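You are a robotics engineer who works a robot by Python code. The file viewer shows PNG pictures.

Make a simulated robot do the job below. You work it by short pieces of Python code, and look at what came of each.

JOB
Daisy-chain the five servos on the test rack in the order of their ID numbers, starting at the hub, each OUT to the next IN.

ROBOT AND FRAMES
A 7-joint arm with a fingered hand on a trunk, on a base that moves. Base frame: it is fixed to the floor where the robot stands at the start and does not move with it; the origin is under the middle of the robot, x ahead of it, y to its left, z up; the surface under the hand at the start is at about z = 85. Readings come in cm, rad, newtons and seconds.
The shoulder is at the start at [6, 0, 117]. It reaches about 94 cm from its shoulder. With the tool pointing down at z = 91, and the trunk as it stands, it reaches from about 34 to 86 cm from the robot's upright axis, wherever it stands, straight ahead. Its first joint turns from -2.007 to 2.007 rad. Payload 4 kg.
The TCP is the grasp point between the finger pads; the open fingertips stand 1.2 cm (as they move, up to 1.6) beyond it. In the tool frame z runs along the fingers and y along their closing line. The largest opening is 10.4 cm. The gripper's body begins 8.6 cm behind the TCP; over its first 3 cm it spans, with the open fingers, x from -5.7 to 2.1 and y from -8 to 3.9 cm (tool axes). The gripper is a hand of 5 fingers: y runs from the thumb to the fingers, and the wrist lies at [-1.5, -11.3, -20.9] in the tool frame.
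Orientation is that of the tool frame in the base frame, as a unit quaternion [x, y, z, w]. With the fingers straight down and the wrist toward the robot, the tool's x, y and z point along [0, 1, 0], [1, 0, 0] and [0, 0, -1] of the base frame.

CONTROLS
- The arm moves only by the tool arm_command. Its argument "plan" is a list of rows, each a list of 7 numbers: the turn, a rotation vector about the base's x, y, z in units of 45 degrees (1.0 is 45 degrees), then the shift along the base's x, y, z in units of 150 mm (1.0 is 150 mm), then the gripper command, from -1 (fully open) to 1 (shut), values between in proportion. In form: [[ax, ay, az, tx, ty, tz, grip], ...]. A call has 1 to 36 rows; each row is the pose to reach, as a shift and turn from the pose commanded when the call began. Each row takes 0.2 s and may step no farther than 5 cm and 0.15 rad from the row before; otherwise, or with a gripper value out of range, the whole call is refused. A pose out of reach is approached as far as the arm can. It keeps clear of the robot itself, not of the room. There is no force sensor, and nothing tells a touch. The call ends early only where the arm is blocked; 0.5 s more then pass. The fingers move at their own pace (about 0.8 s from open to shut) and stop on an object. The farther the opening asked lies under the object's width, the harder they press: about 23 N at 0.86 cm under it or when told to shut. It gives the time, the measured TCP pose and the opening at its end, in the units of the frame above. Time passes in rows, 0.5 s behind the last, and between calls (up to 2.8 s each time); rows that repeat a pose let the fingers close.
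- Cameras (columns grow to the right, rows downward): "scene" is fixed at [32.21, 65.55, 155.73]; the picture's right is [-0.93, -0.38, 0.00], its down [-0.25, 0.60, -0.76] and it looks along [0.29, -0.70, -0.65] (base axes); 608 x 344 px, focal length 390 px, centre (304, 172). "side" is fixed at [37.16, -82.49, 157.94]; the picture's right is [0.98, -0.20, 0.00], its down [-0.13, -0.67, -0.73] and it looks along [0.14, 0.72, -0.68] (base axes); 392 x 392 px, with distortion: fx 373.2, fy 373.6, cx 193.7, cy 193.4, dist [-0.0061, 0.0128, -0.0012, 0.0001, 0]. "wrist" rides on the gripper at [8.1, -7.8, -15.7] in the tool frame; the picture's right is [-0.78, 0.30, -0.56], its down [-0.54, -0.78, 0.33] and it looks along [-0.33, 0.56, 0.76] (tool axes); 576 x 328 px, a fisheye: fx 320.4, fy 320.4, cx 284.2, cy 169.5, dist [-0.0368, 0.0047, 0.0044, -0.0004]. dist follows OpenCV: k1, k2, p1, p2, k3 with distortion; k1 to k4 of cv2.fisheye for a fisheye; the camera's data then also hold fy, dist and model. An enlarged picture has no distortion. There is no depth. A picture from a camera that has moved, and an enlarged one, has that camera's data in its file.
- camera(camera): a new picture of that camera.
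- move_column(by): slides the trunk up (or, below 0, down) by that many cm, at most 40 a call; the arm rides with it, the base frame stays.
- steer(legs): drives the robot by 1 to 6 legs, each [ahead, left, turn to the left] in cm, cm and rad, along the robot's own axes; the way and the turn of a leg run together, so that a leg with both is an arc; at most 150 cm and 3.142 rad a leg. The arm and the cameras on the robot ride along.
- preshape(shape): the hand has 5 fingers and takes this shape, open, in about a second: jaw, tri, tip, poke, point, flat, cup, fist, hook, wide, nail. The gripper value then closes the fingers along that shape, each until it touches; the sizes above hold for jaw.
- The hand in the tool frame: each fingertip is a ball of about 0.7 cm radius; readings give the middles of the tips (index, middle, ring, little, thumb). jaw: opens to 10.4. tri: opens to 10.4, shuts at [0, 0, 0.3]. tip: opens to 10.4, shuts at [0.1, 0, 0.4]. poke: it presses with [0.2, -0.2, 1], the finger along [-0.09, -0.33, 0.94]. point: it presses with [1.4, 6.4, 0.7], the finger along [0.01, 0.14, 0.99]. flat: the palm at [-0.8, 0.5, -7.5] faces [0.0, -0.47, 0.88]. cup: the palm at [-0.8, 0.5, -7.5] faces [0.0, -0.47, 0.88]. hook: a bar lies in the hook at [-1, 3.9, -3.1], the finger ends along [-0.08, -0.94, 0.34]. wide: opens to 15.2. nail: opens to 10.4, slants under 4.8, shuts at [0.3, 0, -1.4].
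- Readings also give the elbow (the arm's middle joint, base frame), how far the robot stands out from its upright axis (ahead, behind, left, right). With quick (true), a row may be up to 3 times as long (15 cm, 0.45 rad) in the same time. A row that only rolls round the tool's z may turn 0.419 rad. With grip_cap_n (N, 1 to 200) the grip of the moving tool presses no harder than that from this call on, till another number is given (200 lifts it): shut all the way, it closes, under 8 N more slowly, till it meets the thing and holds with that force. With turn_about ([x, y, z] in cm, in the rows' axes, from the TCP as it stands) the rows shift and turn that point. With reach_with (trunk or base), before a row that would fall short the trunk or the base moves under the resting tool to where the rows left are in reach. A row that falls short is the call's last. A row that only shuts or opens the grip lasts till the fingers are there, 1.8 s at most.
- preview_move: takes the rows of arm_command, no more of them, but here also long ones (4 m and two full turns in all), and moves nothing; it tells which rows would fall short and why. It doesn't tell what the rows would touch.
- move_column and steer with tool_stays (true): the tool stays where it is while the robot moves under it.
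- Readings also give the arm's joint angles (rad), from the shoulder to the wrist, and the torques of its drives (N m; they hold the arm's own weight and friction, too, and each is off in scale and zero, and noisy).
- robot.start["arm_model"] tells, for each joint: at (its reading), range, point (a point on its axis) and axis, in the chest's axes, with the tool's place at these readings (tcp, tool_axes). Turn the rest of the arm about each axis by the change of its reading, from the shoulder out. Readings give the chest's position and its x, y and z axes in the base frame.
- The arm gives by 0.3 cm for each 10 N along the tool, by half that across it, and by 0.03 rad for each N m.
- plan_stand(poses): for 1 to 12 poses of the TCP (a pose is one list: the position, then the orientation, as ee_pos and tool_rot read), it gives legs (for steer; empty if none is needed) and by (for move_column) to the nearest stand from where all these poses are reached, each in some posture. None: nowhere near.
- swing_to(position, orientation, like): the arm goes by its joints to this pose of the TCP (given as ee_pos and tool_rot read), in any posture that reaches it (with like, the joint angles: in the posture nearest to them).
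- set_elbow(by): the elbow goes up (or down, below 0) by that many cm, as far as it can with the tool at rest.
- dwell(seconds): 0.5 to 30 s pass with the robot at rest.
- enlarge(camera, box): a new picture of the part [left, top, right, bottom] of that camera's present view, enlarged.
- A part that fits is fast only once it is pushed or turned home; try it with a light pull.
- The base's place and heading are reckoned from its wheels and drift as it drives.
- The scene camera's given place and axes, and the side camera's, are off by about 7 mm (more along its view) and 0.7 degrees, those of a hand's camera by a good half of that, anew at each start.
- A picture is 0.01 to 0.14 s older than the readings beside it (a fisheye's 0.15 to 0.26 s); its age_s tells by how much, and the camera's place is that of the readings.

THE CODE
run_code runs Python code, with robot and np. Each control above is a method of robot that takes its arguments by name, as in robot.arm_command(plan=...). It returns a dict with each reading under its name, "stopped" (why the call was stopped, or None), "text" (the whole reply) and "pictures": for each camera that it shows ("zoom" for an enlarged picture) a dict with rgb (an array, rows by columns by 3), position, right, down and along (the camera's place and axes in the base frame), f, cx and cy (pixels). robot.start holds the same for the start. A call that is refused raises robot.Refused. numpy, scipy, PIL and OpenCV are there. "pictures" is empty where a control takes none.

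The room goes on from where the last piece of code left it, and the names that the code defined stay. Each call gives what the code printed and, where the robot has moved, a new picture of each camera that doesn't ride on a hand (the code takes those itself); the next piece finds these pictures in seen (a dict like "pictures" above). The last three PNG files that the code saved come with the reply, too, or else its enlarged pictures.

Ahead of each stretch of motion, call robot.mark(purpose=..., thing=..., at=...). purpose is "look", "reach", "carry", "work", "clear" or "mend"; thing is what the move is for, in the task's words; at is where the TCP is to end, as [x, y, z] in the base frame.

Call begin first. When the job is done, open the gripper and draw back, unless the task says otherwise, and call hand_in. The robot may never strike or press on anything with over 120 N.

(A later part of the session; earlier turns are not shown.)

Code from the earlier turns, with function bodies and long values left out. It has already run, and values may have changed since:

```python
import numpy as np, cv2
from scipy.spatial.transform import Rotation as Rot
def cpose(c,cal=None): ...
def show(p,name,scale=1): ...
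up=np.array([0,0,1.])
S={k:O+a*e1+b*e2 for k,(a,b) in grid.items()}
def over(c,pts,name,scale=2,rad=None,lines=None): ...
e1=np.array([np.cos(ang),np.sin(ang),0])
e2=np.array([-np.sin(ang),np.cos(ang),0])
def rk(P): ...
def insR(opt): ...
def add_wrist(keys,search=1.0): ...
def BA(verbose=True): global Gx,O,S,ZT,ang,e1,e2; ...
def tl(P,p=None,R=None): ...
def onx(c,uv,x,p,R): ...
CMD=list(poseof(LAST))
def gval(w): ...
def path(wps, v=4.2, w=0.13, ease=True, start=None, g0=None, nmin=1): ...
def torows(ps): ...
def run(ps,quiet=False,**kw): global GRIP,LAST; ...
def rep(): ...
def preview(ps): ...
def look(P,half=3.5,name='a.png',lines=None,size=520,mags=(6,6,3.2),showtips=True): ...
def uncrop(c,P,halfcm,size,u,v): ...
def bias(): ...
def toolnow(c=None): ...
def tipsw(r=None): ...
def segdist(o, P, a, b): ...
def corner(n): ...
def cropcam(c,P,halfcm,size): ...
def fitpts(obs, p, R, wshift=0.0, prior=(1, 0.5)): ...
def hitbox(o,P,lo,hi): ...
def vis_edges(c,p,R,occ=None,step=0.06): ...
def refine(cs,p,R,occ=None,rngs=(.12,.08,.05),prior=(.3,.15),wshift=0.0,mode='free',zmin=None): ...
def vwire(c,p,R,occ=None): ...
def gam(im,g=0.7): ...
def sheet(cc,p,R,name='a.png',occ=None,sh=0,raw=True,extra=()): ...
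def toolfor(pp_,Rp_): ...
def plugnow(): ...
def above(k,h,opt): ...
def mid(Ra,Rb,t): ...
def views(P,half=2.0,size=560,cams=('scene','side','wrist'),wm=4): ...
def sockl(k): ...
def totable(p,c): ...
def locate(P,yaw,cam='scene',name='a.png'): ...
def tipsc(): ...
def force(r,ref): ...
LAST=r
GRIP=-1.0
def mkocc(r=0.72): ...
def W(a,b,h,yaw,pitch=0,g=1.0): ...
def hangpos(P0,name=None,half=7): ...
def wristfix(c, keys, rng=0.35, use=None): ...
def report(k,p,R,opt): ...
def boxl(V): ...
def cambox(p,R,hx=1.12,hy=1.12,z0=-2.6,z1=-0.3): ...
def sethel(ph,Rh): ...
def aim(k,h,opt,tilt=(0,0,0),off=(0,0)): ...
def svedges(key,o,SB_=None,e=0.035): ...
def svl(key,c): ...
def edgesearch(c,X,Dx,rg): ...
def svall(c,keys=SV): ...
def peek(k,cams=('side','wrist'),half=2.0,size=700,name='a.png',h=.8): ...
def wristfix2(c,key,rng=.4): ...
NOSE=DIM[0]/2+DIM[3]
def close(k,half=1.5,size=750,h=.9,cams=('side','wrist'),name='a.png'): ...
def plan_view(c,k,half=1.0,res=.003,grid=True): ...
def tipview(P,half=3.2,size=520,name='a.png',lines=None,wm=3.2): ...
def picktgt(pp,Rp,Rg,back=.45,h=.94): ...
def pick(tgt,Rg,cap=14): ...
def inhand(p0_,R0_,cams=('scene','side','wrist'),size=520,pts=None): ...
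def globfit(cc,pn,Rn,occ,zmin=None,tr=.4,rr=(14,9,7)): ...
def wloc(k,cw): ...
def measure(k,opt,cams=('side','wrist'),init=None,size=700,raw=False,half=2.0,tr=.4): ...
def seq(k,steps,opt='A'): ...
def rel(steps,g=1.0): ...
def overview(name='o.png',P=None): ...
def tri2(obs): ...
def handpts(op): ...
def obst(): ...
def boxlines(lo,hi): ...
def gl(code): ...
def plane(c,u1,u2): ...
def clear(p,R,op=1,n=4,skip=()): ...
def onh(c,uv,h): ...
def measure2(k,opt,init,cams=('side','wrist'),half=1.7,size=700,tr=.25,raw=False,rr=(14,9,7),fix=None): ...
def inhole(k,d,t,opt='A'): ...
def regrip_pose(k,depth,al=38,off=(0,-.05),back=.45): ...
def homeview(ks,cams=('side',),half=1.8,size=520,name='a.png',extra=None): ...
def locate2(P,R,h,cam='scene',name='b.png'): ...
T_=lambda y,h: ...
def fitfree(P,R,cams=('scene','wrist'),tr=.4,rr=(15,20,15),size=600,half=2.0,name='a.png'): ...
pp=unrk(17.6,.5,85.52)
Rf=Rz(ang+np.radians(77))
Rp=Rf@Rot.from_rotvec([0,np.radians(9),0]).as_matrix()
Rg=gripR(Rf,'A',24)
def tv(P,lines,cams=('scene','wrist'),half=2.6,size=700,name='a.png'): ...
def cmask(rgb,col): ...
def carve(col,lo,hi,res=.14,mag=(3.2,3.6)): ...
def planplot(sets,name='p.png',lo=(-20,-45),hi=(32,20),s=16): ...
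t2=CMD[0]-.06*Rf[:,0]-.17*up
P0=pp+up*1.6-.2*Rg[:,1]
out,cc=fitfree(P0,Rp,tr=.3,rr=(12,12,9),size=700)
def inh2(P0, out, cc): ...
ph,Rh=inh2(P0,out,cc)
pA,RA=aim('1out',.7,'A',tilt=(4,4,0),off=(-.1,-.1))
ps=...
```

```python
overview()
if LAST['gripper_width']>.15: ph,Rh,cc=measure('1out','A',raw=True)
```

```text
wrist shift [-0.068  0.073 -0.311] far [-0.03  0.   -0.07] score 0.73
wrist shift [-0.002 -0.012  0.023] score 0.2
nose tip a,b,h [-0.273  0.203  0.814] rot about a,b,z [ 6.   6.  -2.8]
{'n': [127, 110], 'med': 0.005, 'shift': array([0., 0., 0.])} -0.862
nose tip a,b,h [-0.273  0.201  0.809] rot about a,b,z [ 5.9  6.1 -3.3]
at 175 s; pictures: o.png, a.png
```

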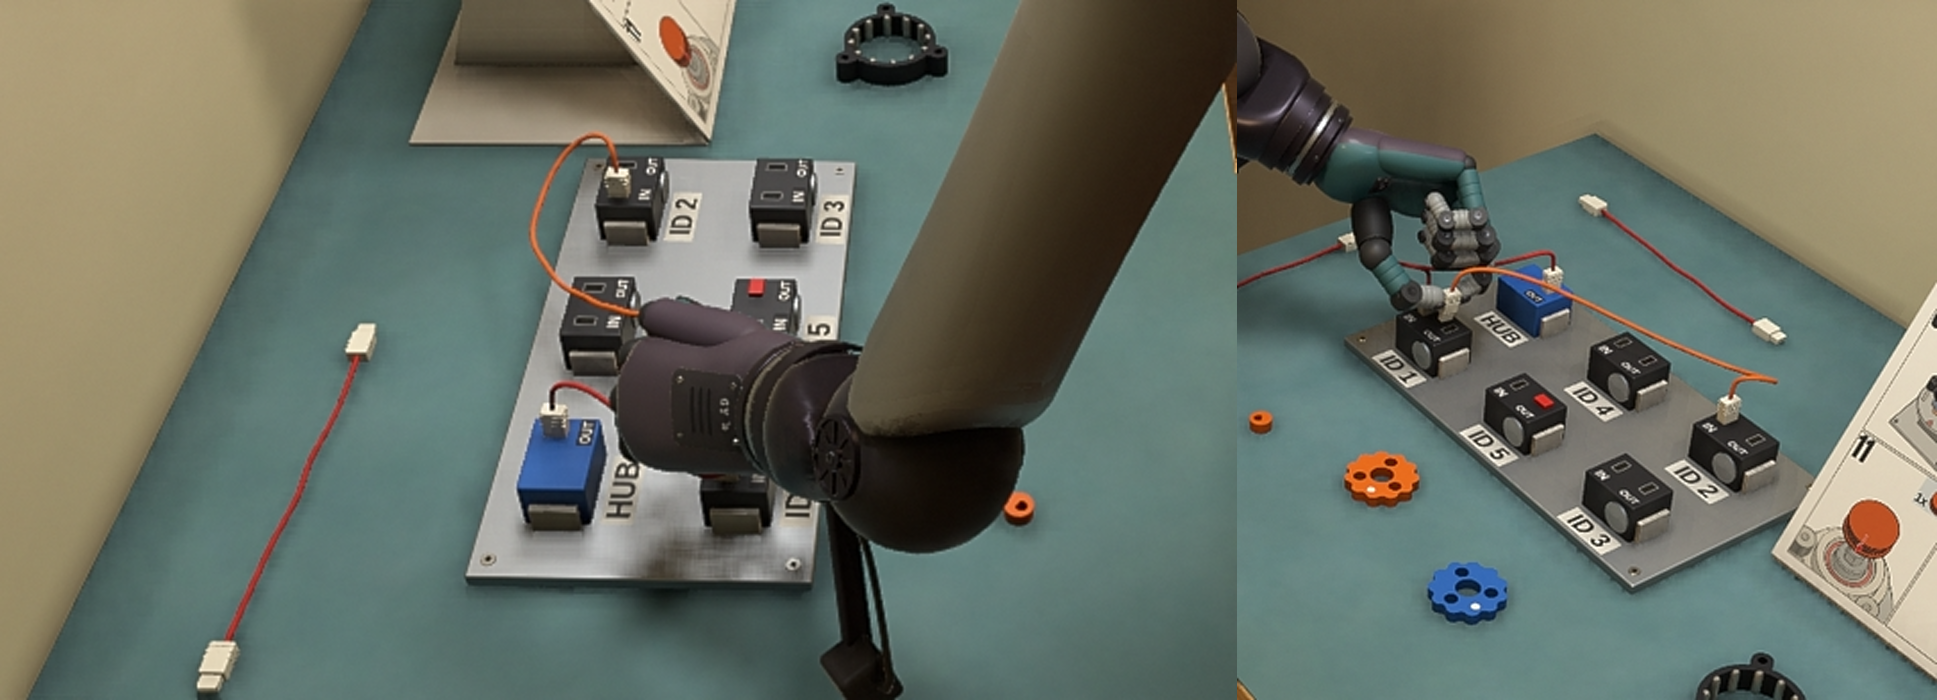

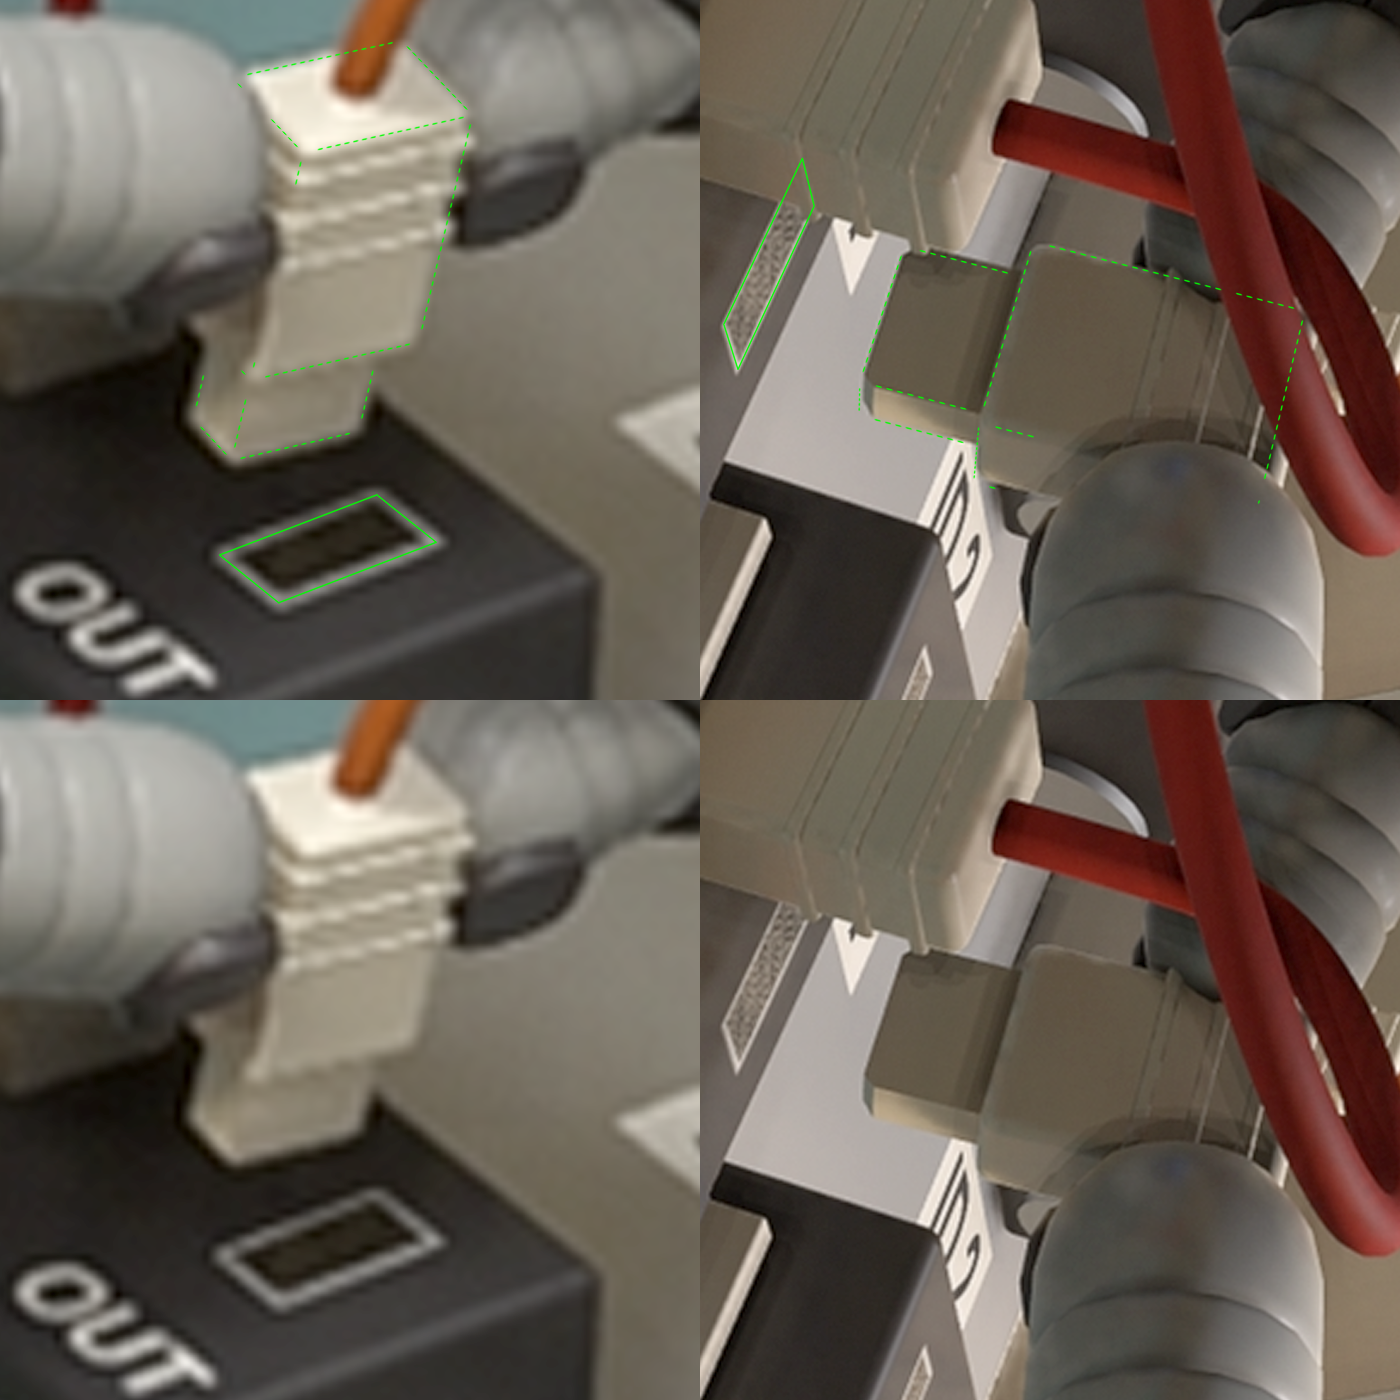

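```python
sethel(ph,Rh); REF=LAST
def tiltin(k,t=(9.5,4.2),end=-.2):
    ps=seq(k,[(-.1,.12,.45,(t[0],t[1],0)),(-.08,.11,.2,(t[0],t[1],0)),(-.07,.09,0.02,(t[0],t[1],0)),(-.01,.02,-.1,(t[0],t[1],0)),(.05,-.06,end,(t[0]-.5,t[1]-.3,0))])
    print(clear(*ps[-1][:2],0,3),np.degrees(np.arccos(-ps[-1][1][2,2])))
    run(ps); print(force(LAST,REF))
robot.mark(purpose='work',thing='plug the orange cable into ID1 OUT',at=[float(x) for x in aim('1out',-.2,'A')[0]])
tiltin('1out')
```

```text
[(0.72, 'ID1', 'index'), (1.35, 'ID1h', 'thumb'), (1.56, 'p1in', 'thumb')] 49.42911504161664
t 176.8 tcp [ 0.299 -4.023 89.77 ] err [-0.157  0.012  0.261] rot [0.16 0.23 0.17] w 0.8 tips [0.4, 1.01, -1.34] [0.25, -1.36, -1.65] 
 q [-0.515, 0.937, -0.103, 1.88, 1.443, -0.855, -1.464] tau [-0.2, -19.83, -0.86, -1.97, -0.42, -0.1, 0.16] elbow [-23.   8. 138.]
["joints allow a turn about the tool's z of: [5.585, -0.873]"]
[-0.1  0.7  4. ]
at 177 s; pictures: scene, side
```

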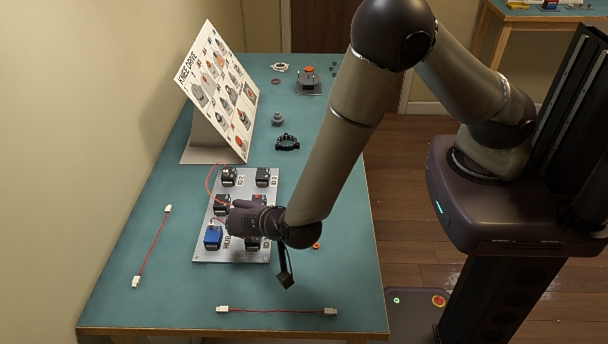

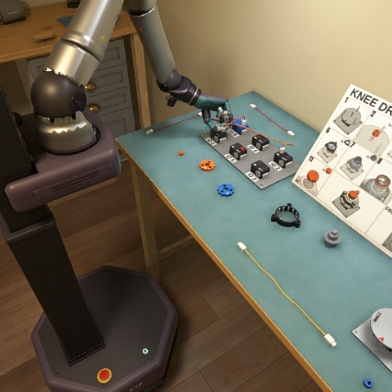

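```python
ph,Rh,cc=measure2('1out','A',inhole('1out',.08,(10,4.5)),raw=True,fix=['1out'])
```

```text
wrist shift [-0.118 -0.025 -0.118] far [ 0.03  0.07 -0.08] score 0.65
wrist shift [ 0.012  0.018 -0.009] score 0.11
nose tip a,b,h [0.002 0.144 0.043] rot about a,b,z [15.3  5.7 -1.1]
nose tip a,b,h [0.013 0.145 0.042] rot about a,b,z [15.4  5.5 -0.6]
at 177 s; pictures: a.png
```

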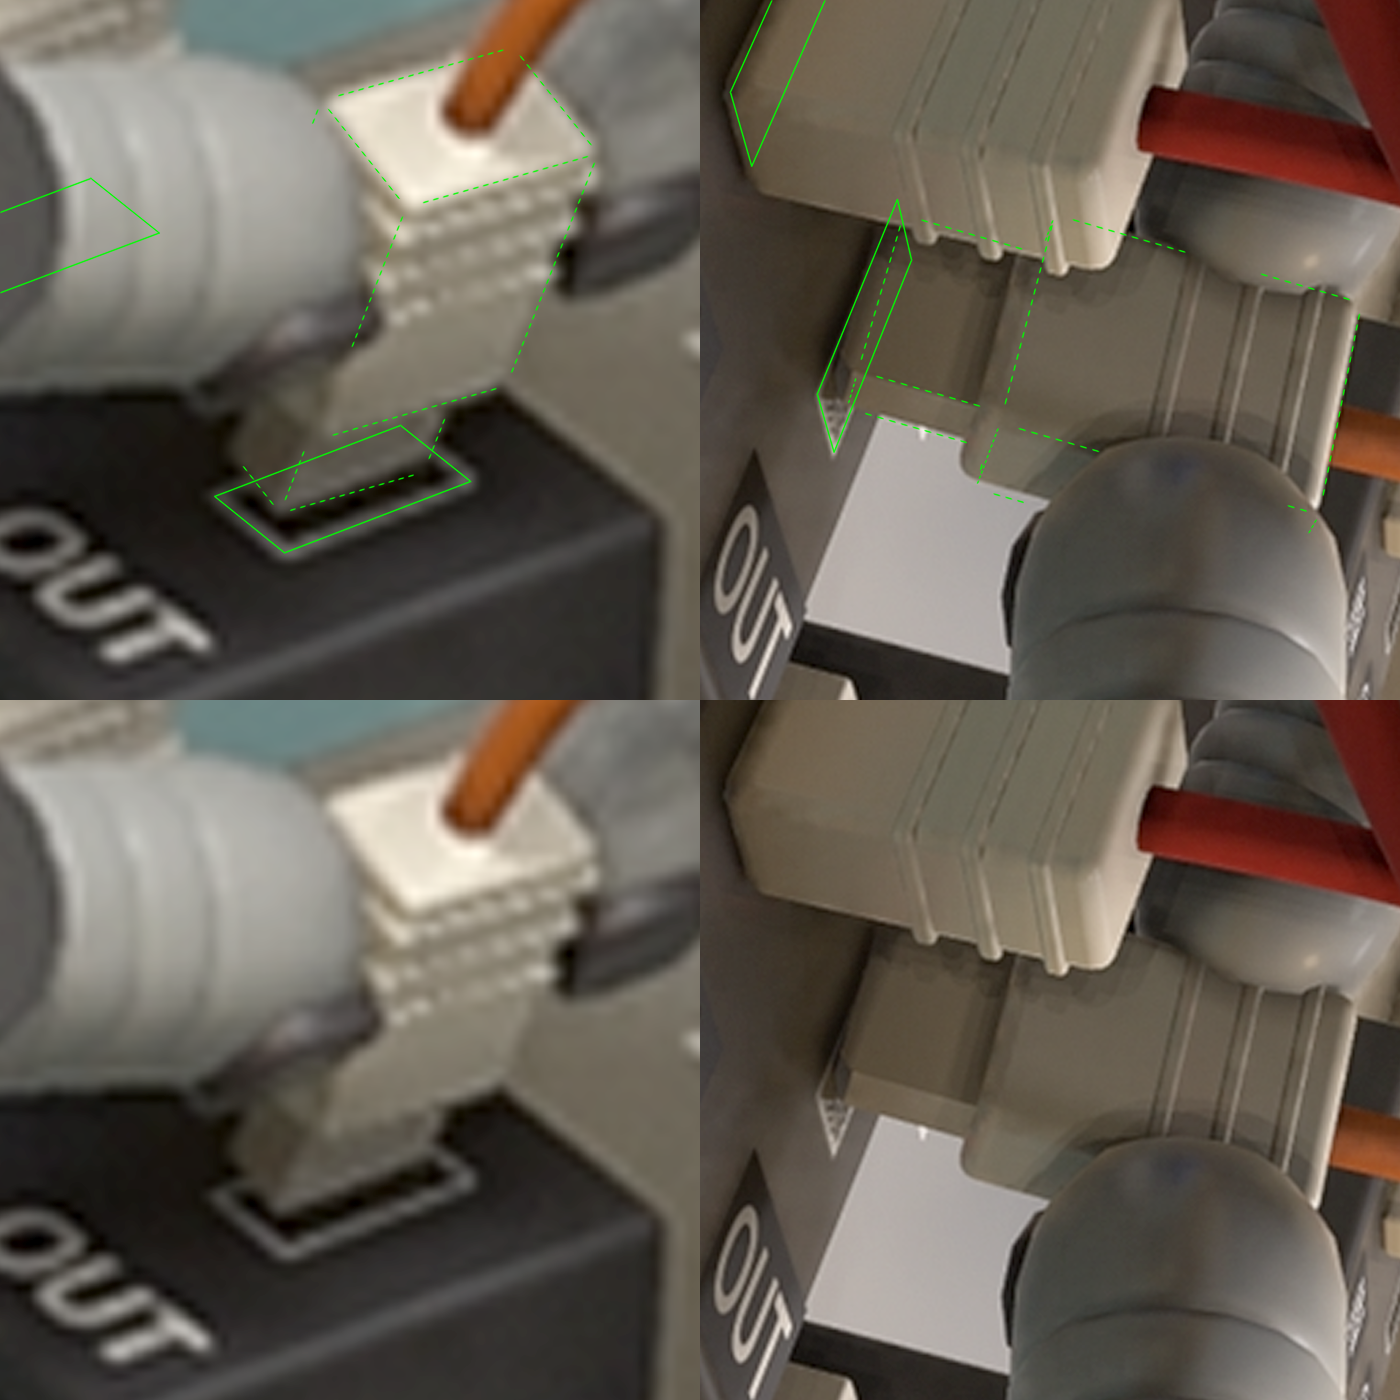

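```python
def setel(k,a,b,h,t):
    R_=Rot.from_rotvec(np.radians(t[0])*e1+np.radians(t[1])*e2+np.radians(t[2])*up).as_matrix()@insR('A'); sethel(S[k]+a*e1+b*e2+h*up-R_[:,0]*NOSE,R_)
setel('1out',.02,.19,-.22,(15,5.5,-.6))
run(seq('1out',[(.02,.18,.17,(14.5,5.3,-.4)),(0,.02,.22,(11.5,4.5,0)),(0,-.01,.06,(10,4,0)),(0,-.02,-.1,(9.5,4,0)),(0,-.02,-.25,(9,3.5,0))])); print(force(LAST,REF))
```

```text
t 178.1 tcp [ 0.428 -4.052 89.79 ] err [0.016 0.066 0.133] rot [0.04 0.03 0.31] w 0.66 tips [0.27, 0.99, -1.29] [0.15, -1.29, -1.44] 
 q [-0.569, 0.993, -0.12, 1.861, 1.447, -0.958, -1.459] tau [-0.43, -20.25, -2.07, -1.84, -0.35, -0.44, 0.14] elbow [-23.  10. 136.]
["joints allow a turn about the tool's z of: [5.585, -0.873]"]
[0.5 1.6 1.9]
at 178 s; pictures: scene, side
```

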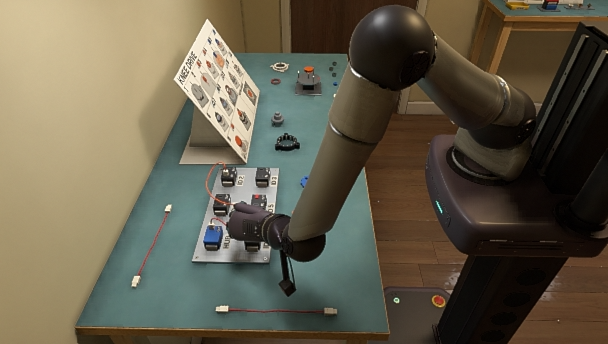

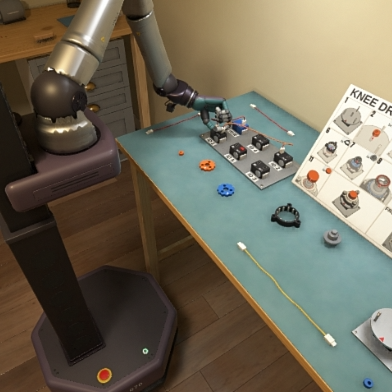

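```python
ph,Rh,cc=measure2('1out','A',inhole('1out',.12,(10,4.5)),raw=True,fix=['1out'])
```

```text
wrist shift [-0.063  0.024 -0.294] far [ 0.05 -0.    0.21] score 0.68
wrist shift [0.015 0.012 0.021] score 0.0
nose tip a,b,h [-0.028 -0.004 -0.008] rot about a,b,z [12.2  3.9  1.2]
nose tip a,b,h [-0.012 -0.021 -0.006] rot about a,b,z [11.6  3.7 -1.2]
at 178 s; pictures: a.png
```

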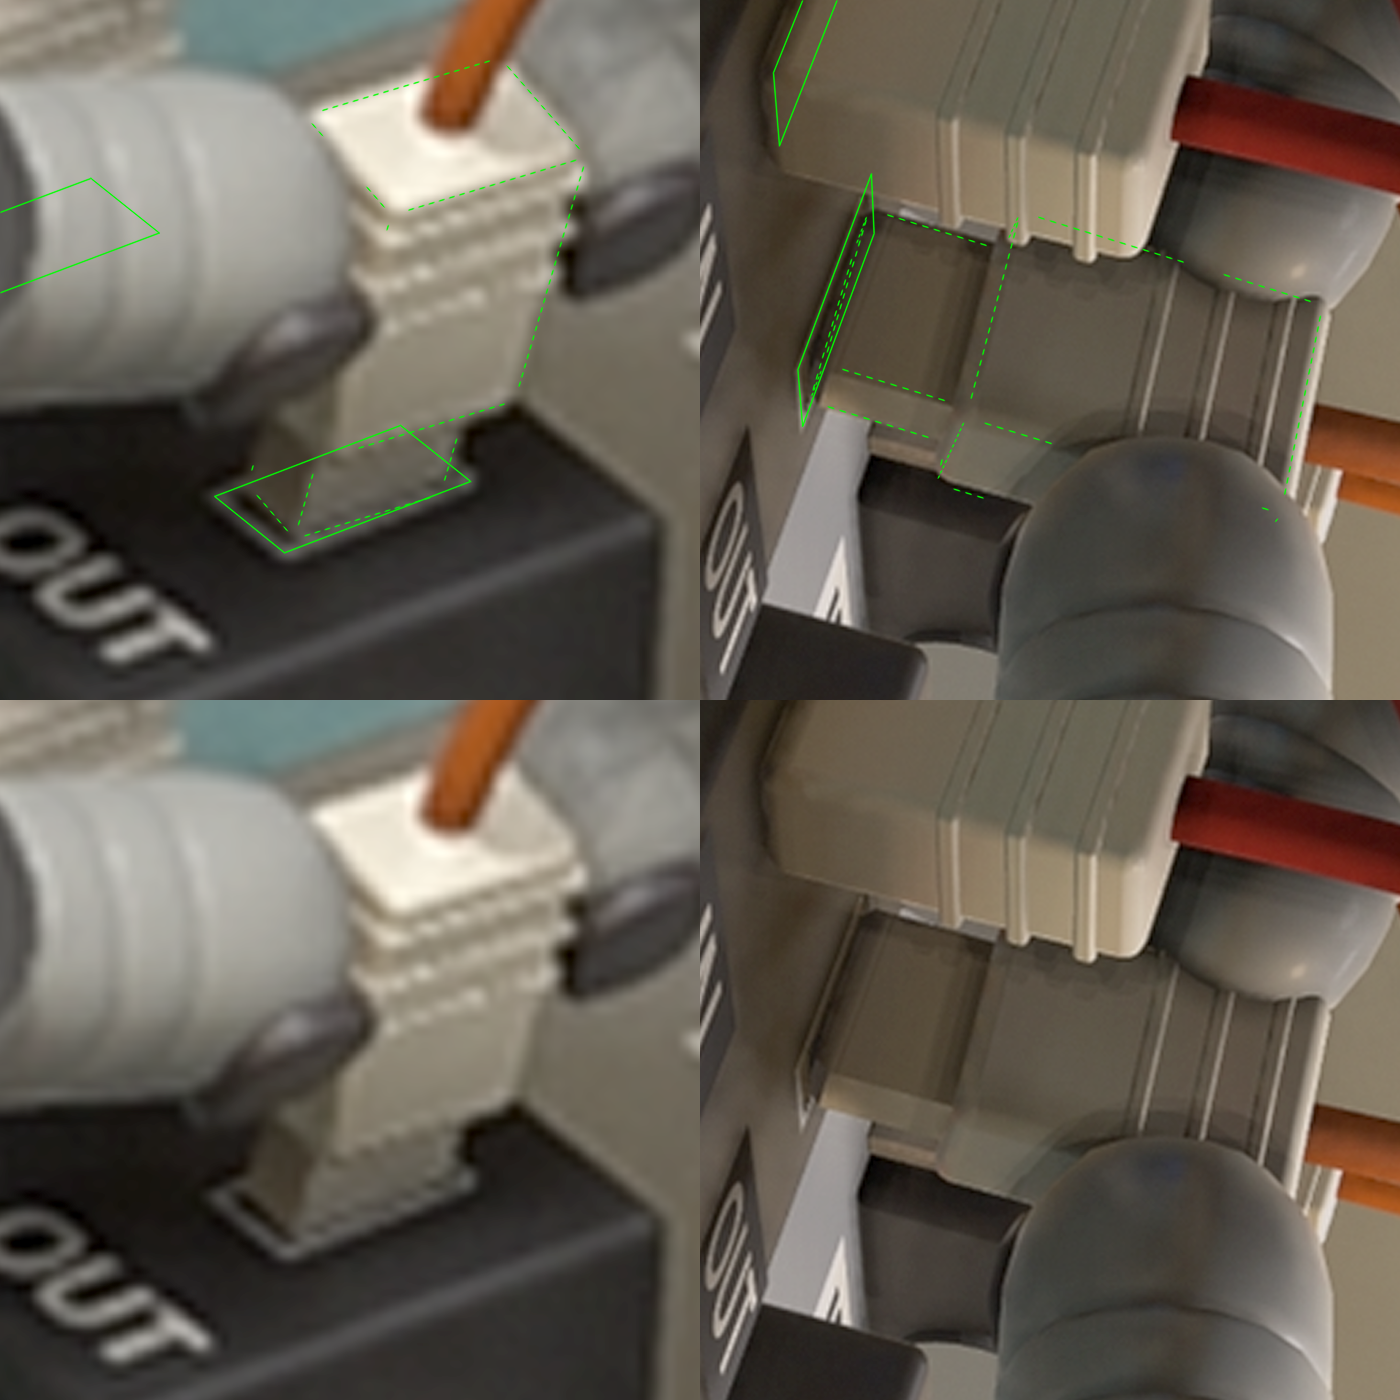

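```python
run(rel([(-.01,.07,-.09),(-.04,.16,-.22)])); print(force(LAST,REF))
```

```text
t 178.9 tcp [ 0.364 -3.995 89.64 ] err [-0.007 -0.037  0.203] rot [-0.   -0.13  0.2 ] w 0.65 tips [0.27, 0.99, -1.29] [0.25, -1.28, -1.58] 
 q [-0.571, 1.0, -0.119, 1.857, 1.449, -0.963, -1.457] tau [-0.44, -18.86, -0.39, -1.29, 0.08, 0.03, 0.12] elbow [-22.  10. 136.]
["joints allow a turn about the tool's z of: [5.585, -1.047]"]
[1.7 0.7 5.1]
at 179 s; pictures: scene, side
```

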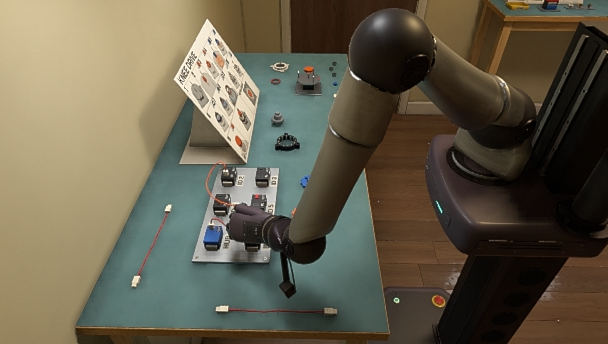

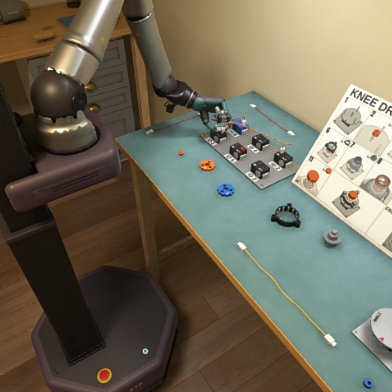

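```python
ph,Rh,cc=measure2('1out','A',inhole('1out',.15,(7,3.5)),raw=True,fix=['1out'])
```

```text
wrist shift [-0.129 -0.052 -0.114] far [-0.04 -0.03 -0.06] score 0.7
wrist shift [-0.005 -0.014  0.034] score -0.0
nose tip a,b,h [-0.048 -0.016 -0.196] rot about a,b,z [ 4.9  6.6 -0.6]
nose tip a,b,h [-0.047  0.003 -0.186] rot about a,b,z [ 5.5  6.4 -0.9]
at 179 s; pictures: a.png
```

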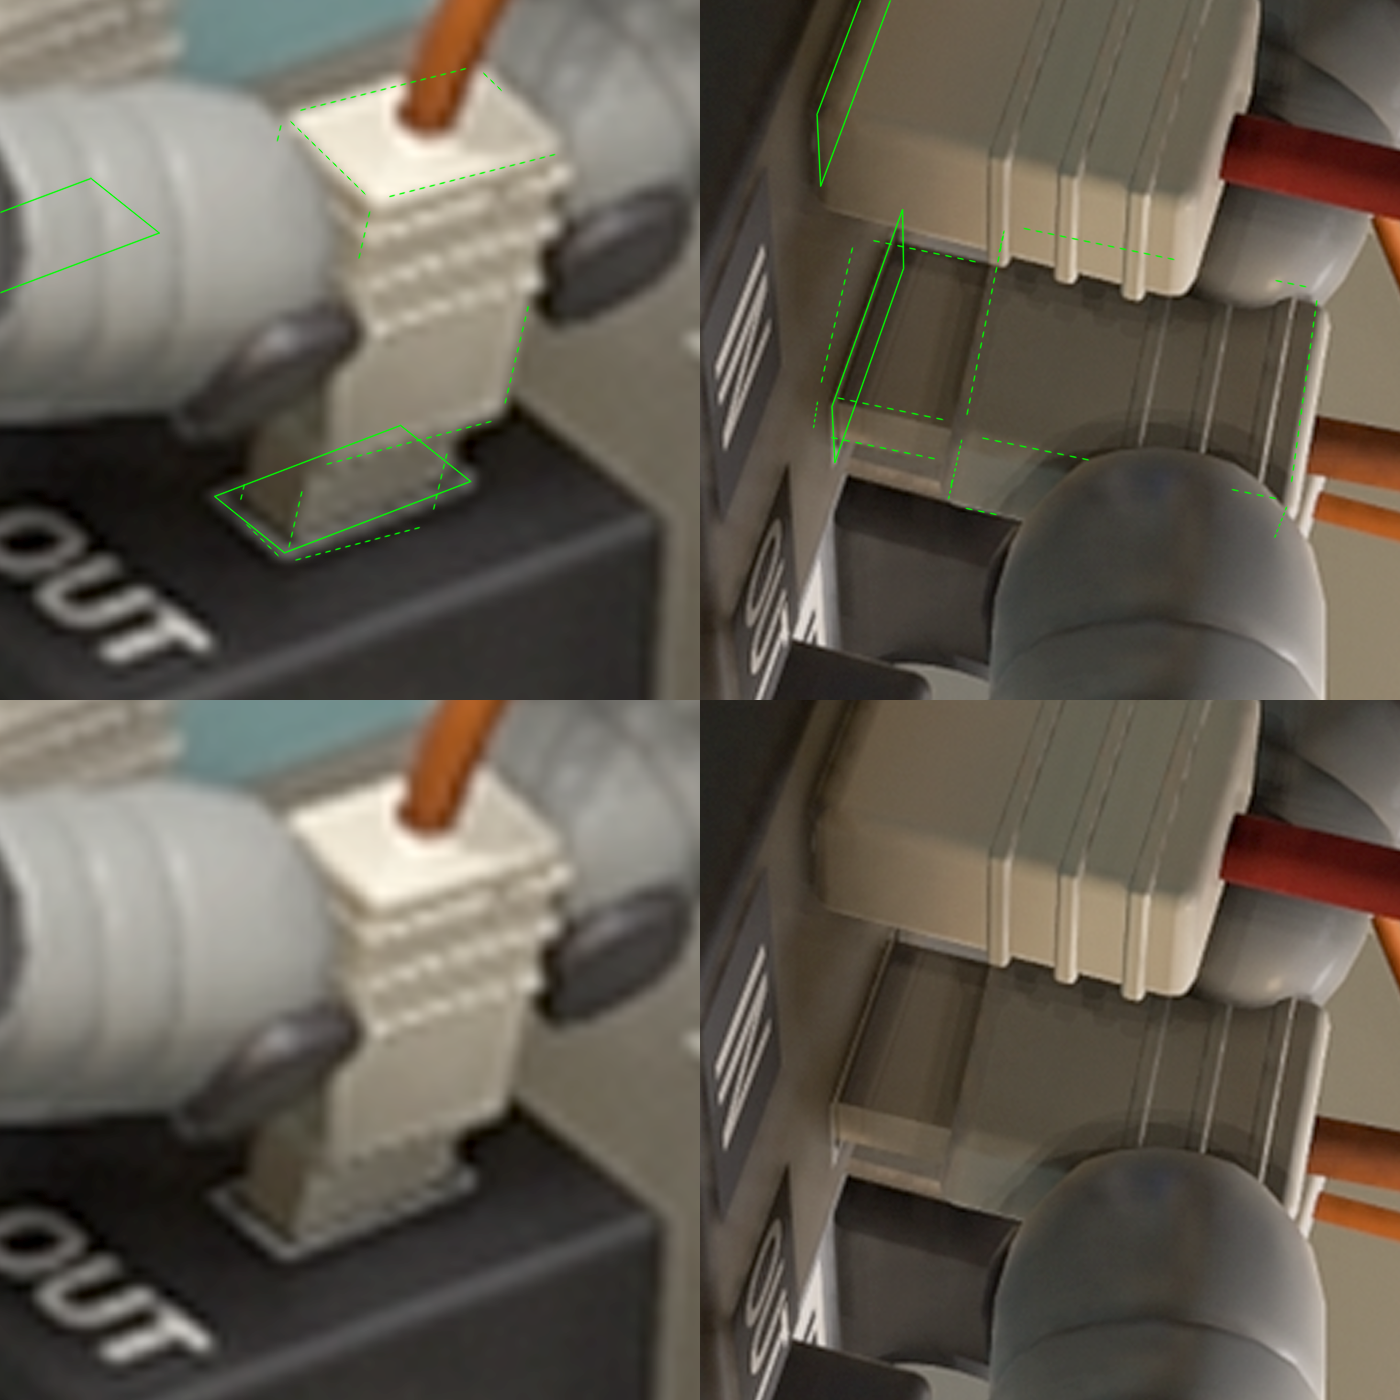

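```python
run(rel([(-.06,.02,-.05),(-.14,.05,-.22),(-.2,.06,-.42)]),grip_cap_n=14); print(force(LAST,REF))
```

```text
t 179.8 tcp [ 0.294 -3.763 89.51 ] err [0.123 0.135 0.493] rot [ 0.15 -0.28  0.02] w 0.58 tips [0.99, 0.85, -1.3] [-0.02, -1.2, -1.61] 
 q [-0.572, 1.005, -0.117, 1.854, 1.45, -0.969, -1.449] tau [-0.93, -14.74, 2.04, 0.69, 1.2, 0.76, 0.12] elbow [-22.  10. 136.]
["joints allow a turn about the tool's z of: [5.411, -1.047]"]
[ 5.4  0.  12.3]
at 180 s; pictures: scene, side
```

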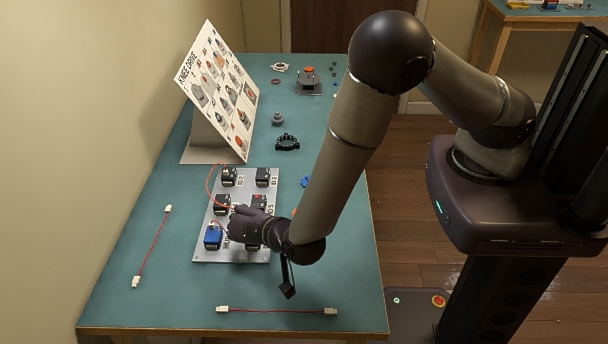

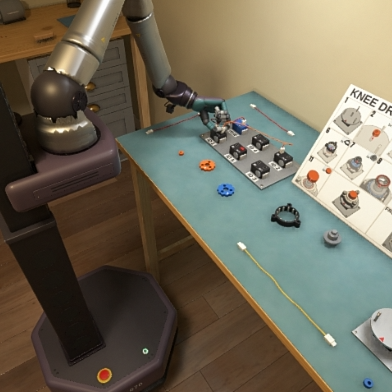

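```python
ph,Rh,cc=measure2('1out','A',inhole('1out',.3,(4,2)),raw=True,fix=['1out'])
```

```text
wrist shift [-0.014  0.025 -0.188] far [-0.05 -0.05 -0.03] score 0.71
wrist shift [0.013 0.005 0.038] score 0.03
nose tip a,b,h [-0.046 -0.065 -0.218] rot about a,b,z [ 0.6 11.   2.4]
nose tip a,b,h [-0.061 -0.047 -0.22 ] rot about a,b,z [ 0.4 11.7  1.6]
at 180 s; pictures: a.png
```

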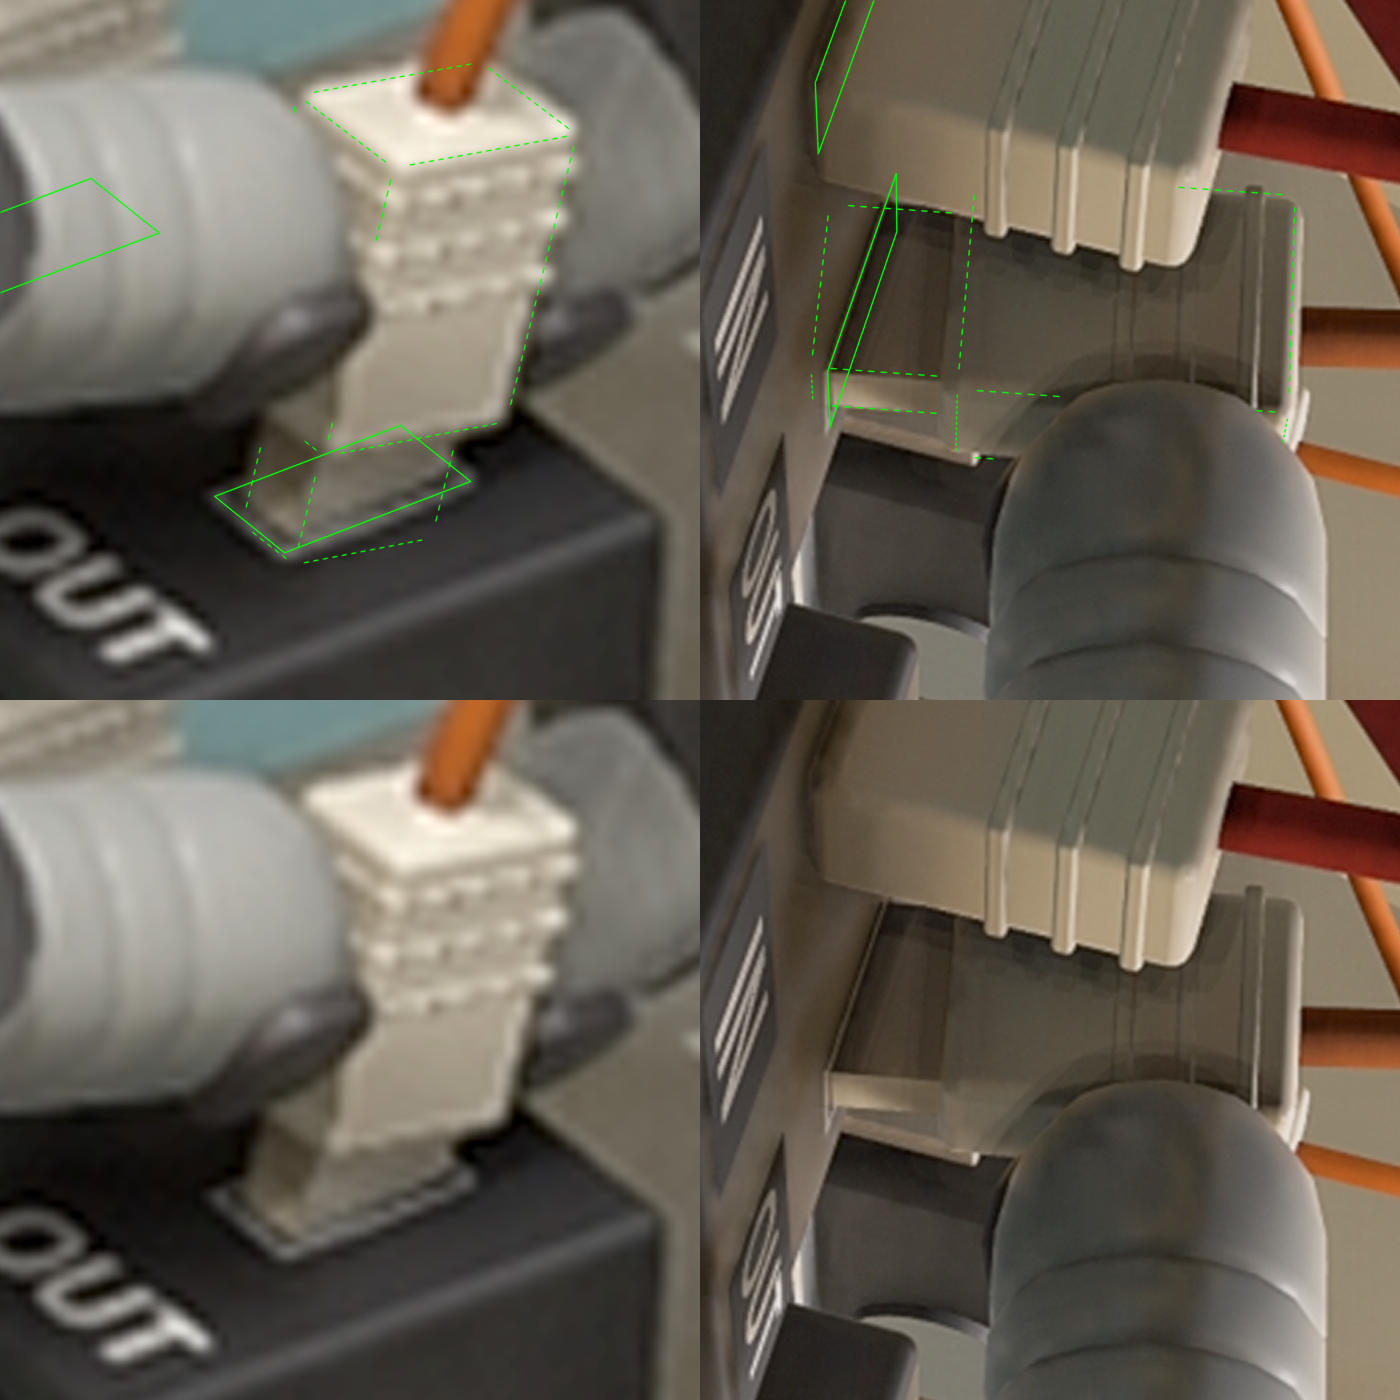

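```python
run(rel([(-.1,-.05,.12),(-.25,-.12,.17),(-.36,-.15,.17)]),grip_cap_n=8); print(force(LAST,REF))
```

```text
t 181.0 tcp [ 0.026 -3.98  89.52 ] err [0.215 0.068 0.333] rot [ 0.18 -0.13  0.13] w 0.62 tips [0.46, 1.01, -1.39] [0.21, -1.22, -1.66] 
 q [-0.576, 1.004, -0.117, 1.866, 1.443, -0.969, -1.436] tau [0.29, -18.49, -0.06, 0.41, 0.93, 0.07, 0.01] elbow [-22.  10. 136.]
["joints allow a turn about the tool's z of: [5.411, -1.047]"]
[5.8 1.5 4.1]
at 181 s; pictures: scene, side
```

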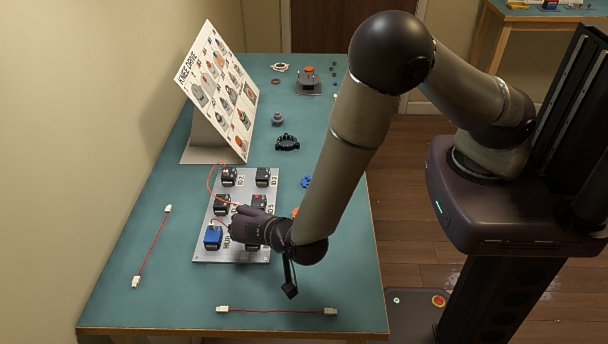

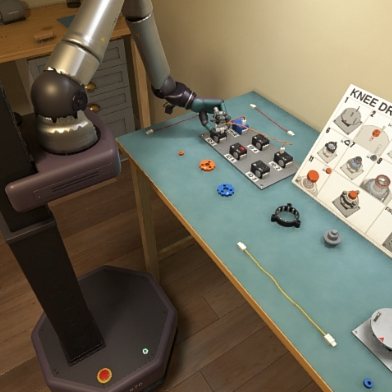

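```python
ph,Rh,cc=measure2('1out','A',inhole('1out',.25,(3,3)),raw=True,fix=['1out'])
```

```text
wrist shift [-0.087 -0.03  -0.125] far [-0.03  0.04 -0.32] score 0.69
wrist shift [ 0.01  -0.003  0.063] score -0.02
nose tip a,b,h [-0.03   0.001 -0.264] rot about a,b,z [ 3.4 -3.3 -3. ]
nose tip a,b,h [-0.016 -0.013 -0.244] rot about a,b,z [ 3.3 -4.  -2.8]
at 181 s; pictures: a.png
```

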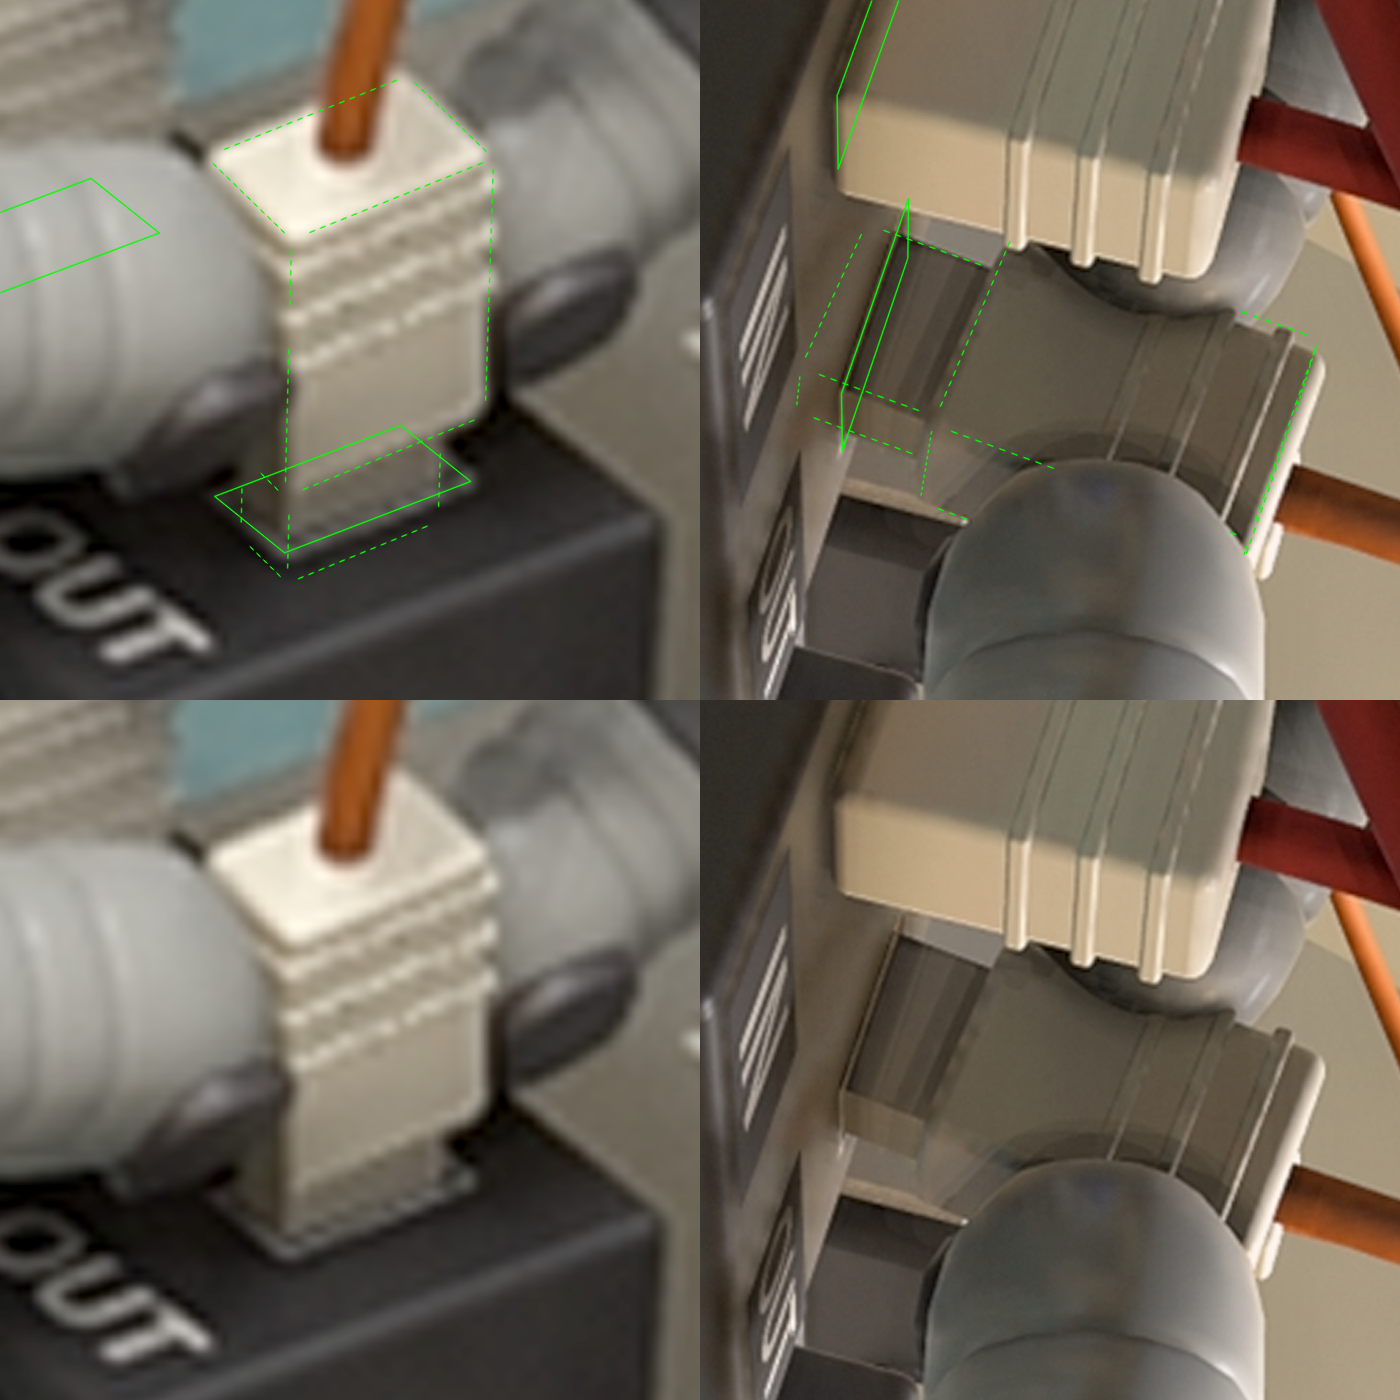

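```python
g2=gval(2.1)
ps=rel([(.17,.03,.24)]); ps.append((*ps[-1][:2],g2))
pt,Rt=regrip_pose('1out',.26,al=36,off=(.05,-.12),back=.35)
ps+=[((ps[-1][0]+pt)/2+up*.1,mid(ps[-1][1],Rt,.5),g2),(pt,Rt,g2)]
print(np.degrees(Rot.from_matrix(Rt@CMD[1].T).magnitude()),rk(pt),rk(CMD[0]),clear(pt-up*.6,Rt,0),clear(pt-up*.5,Rt,1))
run(ps); REF=LAST
```

```text
2.946766132203222 [ 0.05  -4.003 89.565] [-0.189 -4.048 89.187] [(0.08, 'ID1', 'index'), (0.65, 'ID1h', 'thumb'), (1.14, 'ID1f', 'index'), (1.3, 'p1in', 'middle')] [(0.36, 'ID1', 'thumb'), (0.73, 'ID1h', 'thumb'), (1.34, 'p1in', 'middle'), (1.42, 'ID1f', 'thumb')]
t 183.5 tcp [ 0.056 -4.068 89.68 ] err [ 0.006 -0.065  0.115] rot [-0.02  0.01 -0.01] w 2.14 tips [0.27, 1.8, -1.41] [0.23, -1.84, -1.55] 
 q [-0.55, 0.983, -0.103, 1.847, 1.503, -0.946, -1.506] tau [0.08, -22.47, -2.15, -2.51, -0.54, -0.6, 0.03] elbow [-22.  10. 137.]
["joints allow a turn about the tool's z of: [5.585, -0.873]"]
at 183 s; pictures: scene, side
```

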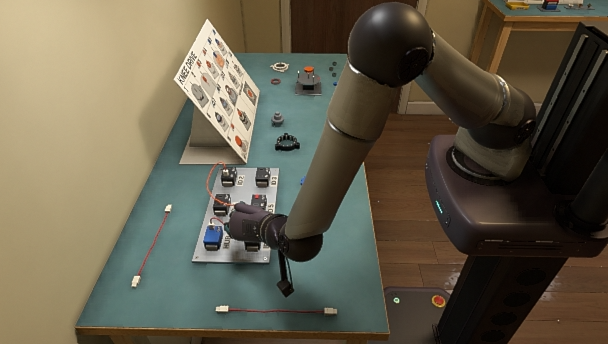

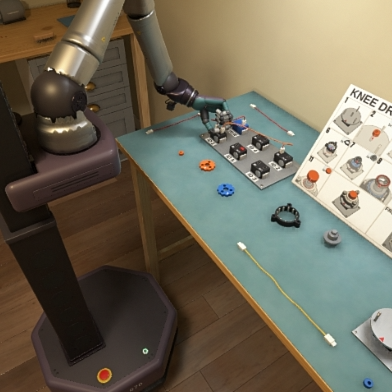

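```python
def standcheck(k,d=.26,fix=None):
    ph,Rh,cc=measure2(k,'A',inhole(k,d,(3,0)),fix=fix or [k],half=2.6)
    print('tips in plug frame',((tipsc()[[0,4]]-ph)@Rh).round(2).tolist())
    occ=mkocc(); show(np.hstack([over(dict(c,rgb=gam(c['rgb'])),tipsc()[[0,4]],None,1,.72,vwire(c,ph,Rh,occ)+sockl(k)) for c in cc]),'a.png'); return ph,Rh
ph,Rh=standcheck('1out')
```

```text
wrist shift [-0.016  0.017 -0.111] far [-0.12 -0.03 -0.37] score 0.63
wrist shift [ 0.021 -0.002  0.085] score -0.05
nose tip a,b,h [ 0.005 -0.059 -0.247] rot about a,b,z [ 3.6  2.8 -4.3]
nose tip a,b,h [-0.009 -0.02  -0.232] rot about a,b,z [ 4.9  3.3 -3.1]
tips in plug frame [[-0.35, -1.75, 0.17], [-0.25, 1.89, 0.06]]
at 183 s; pictures: a.png
```

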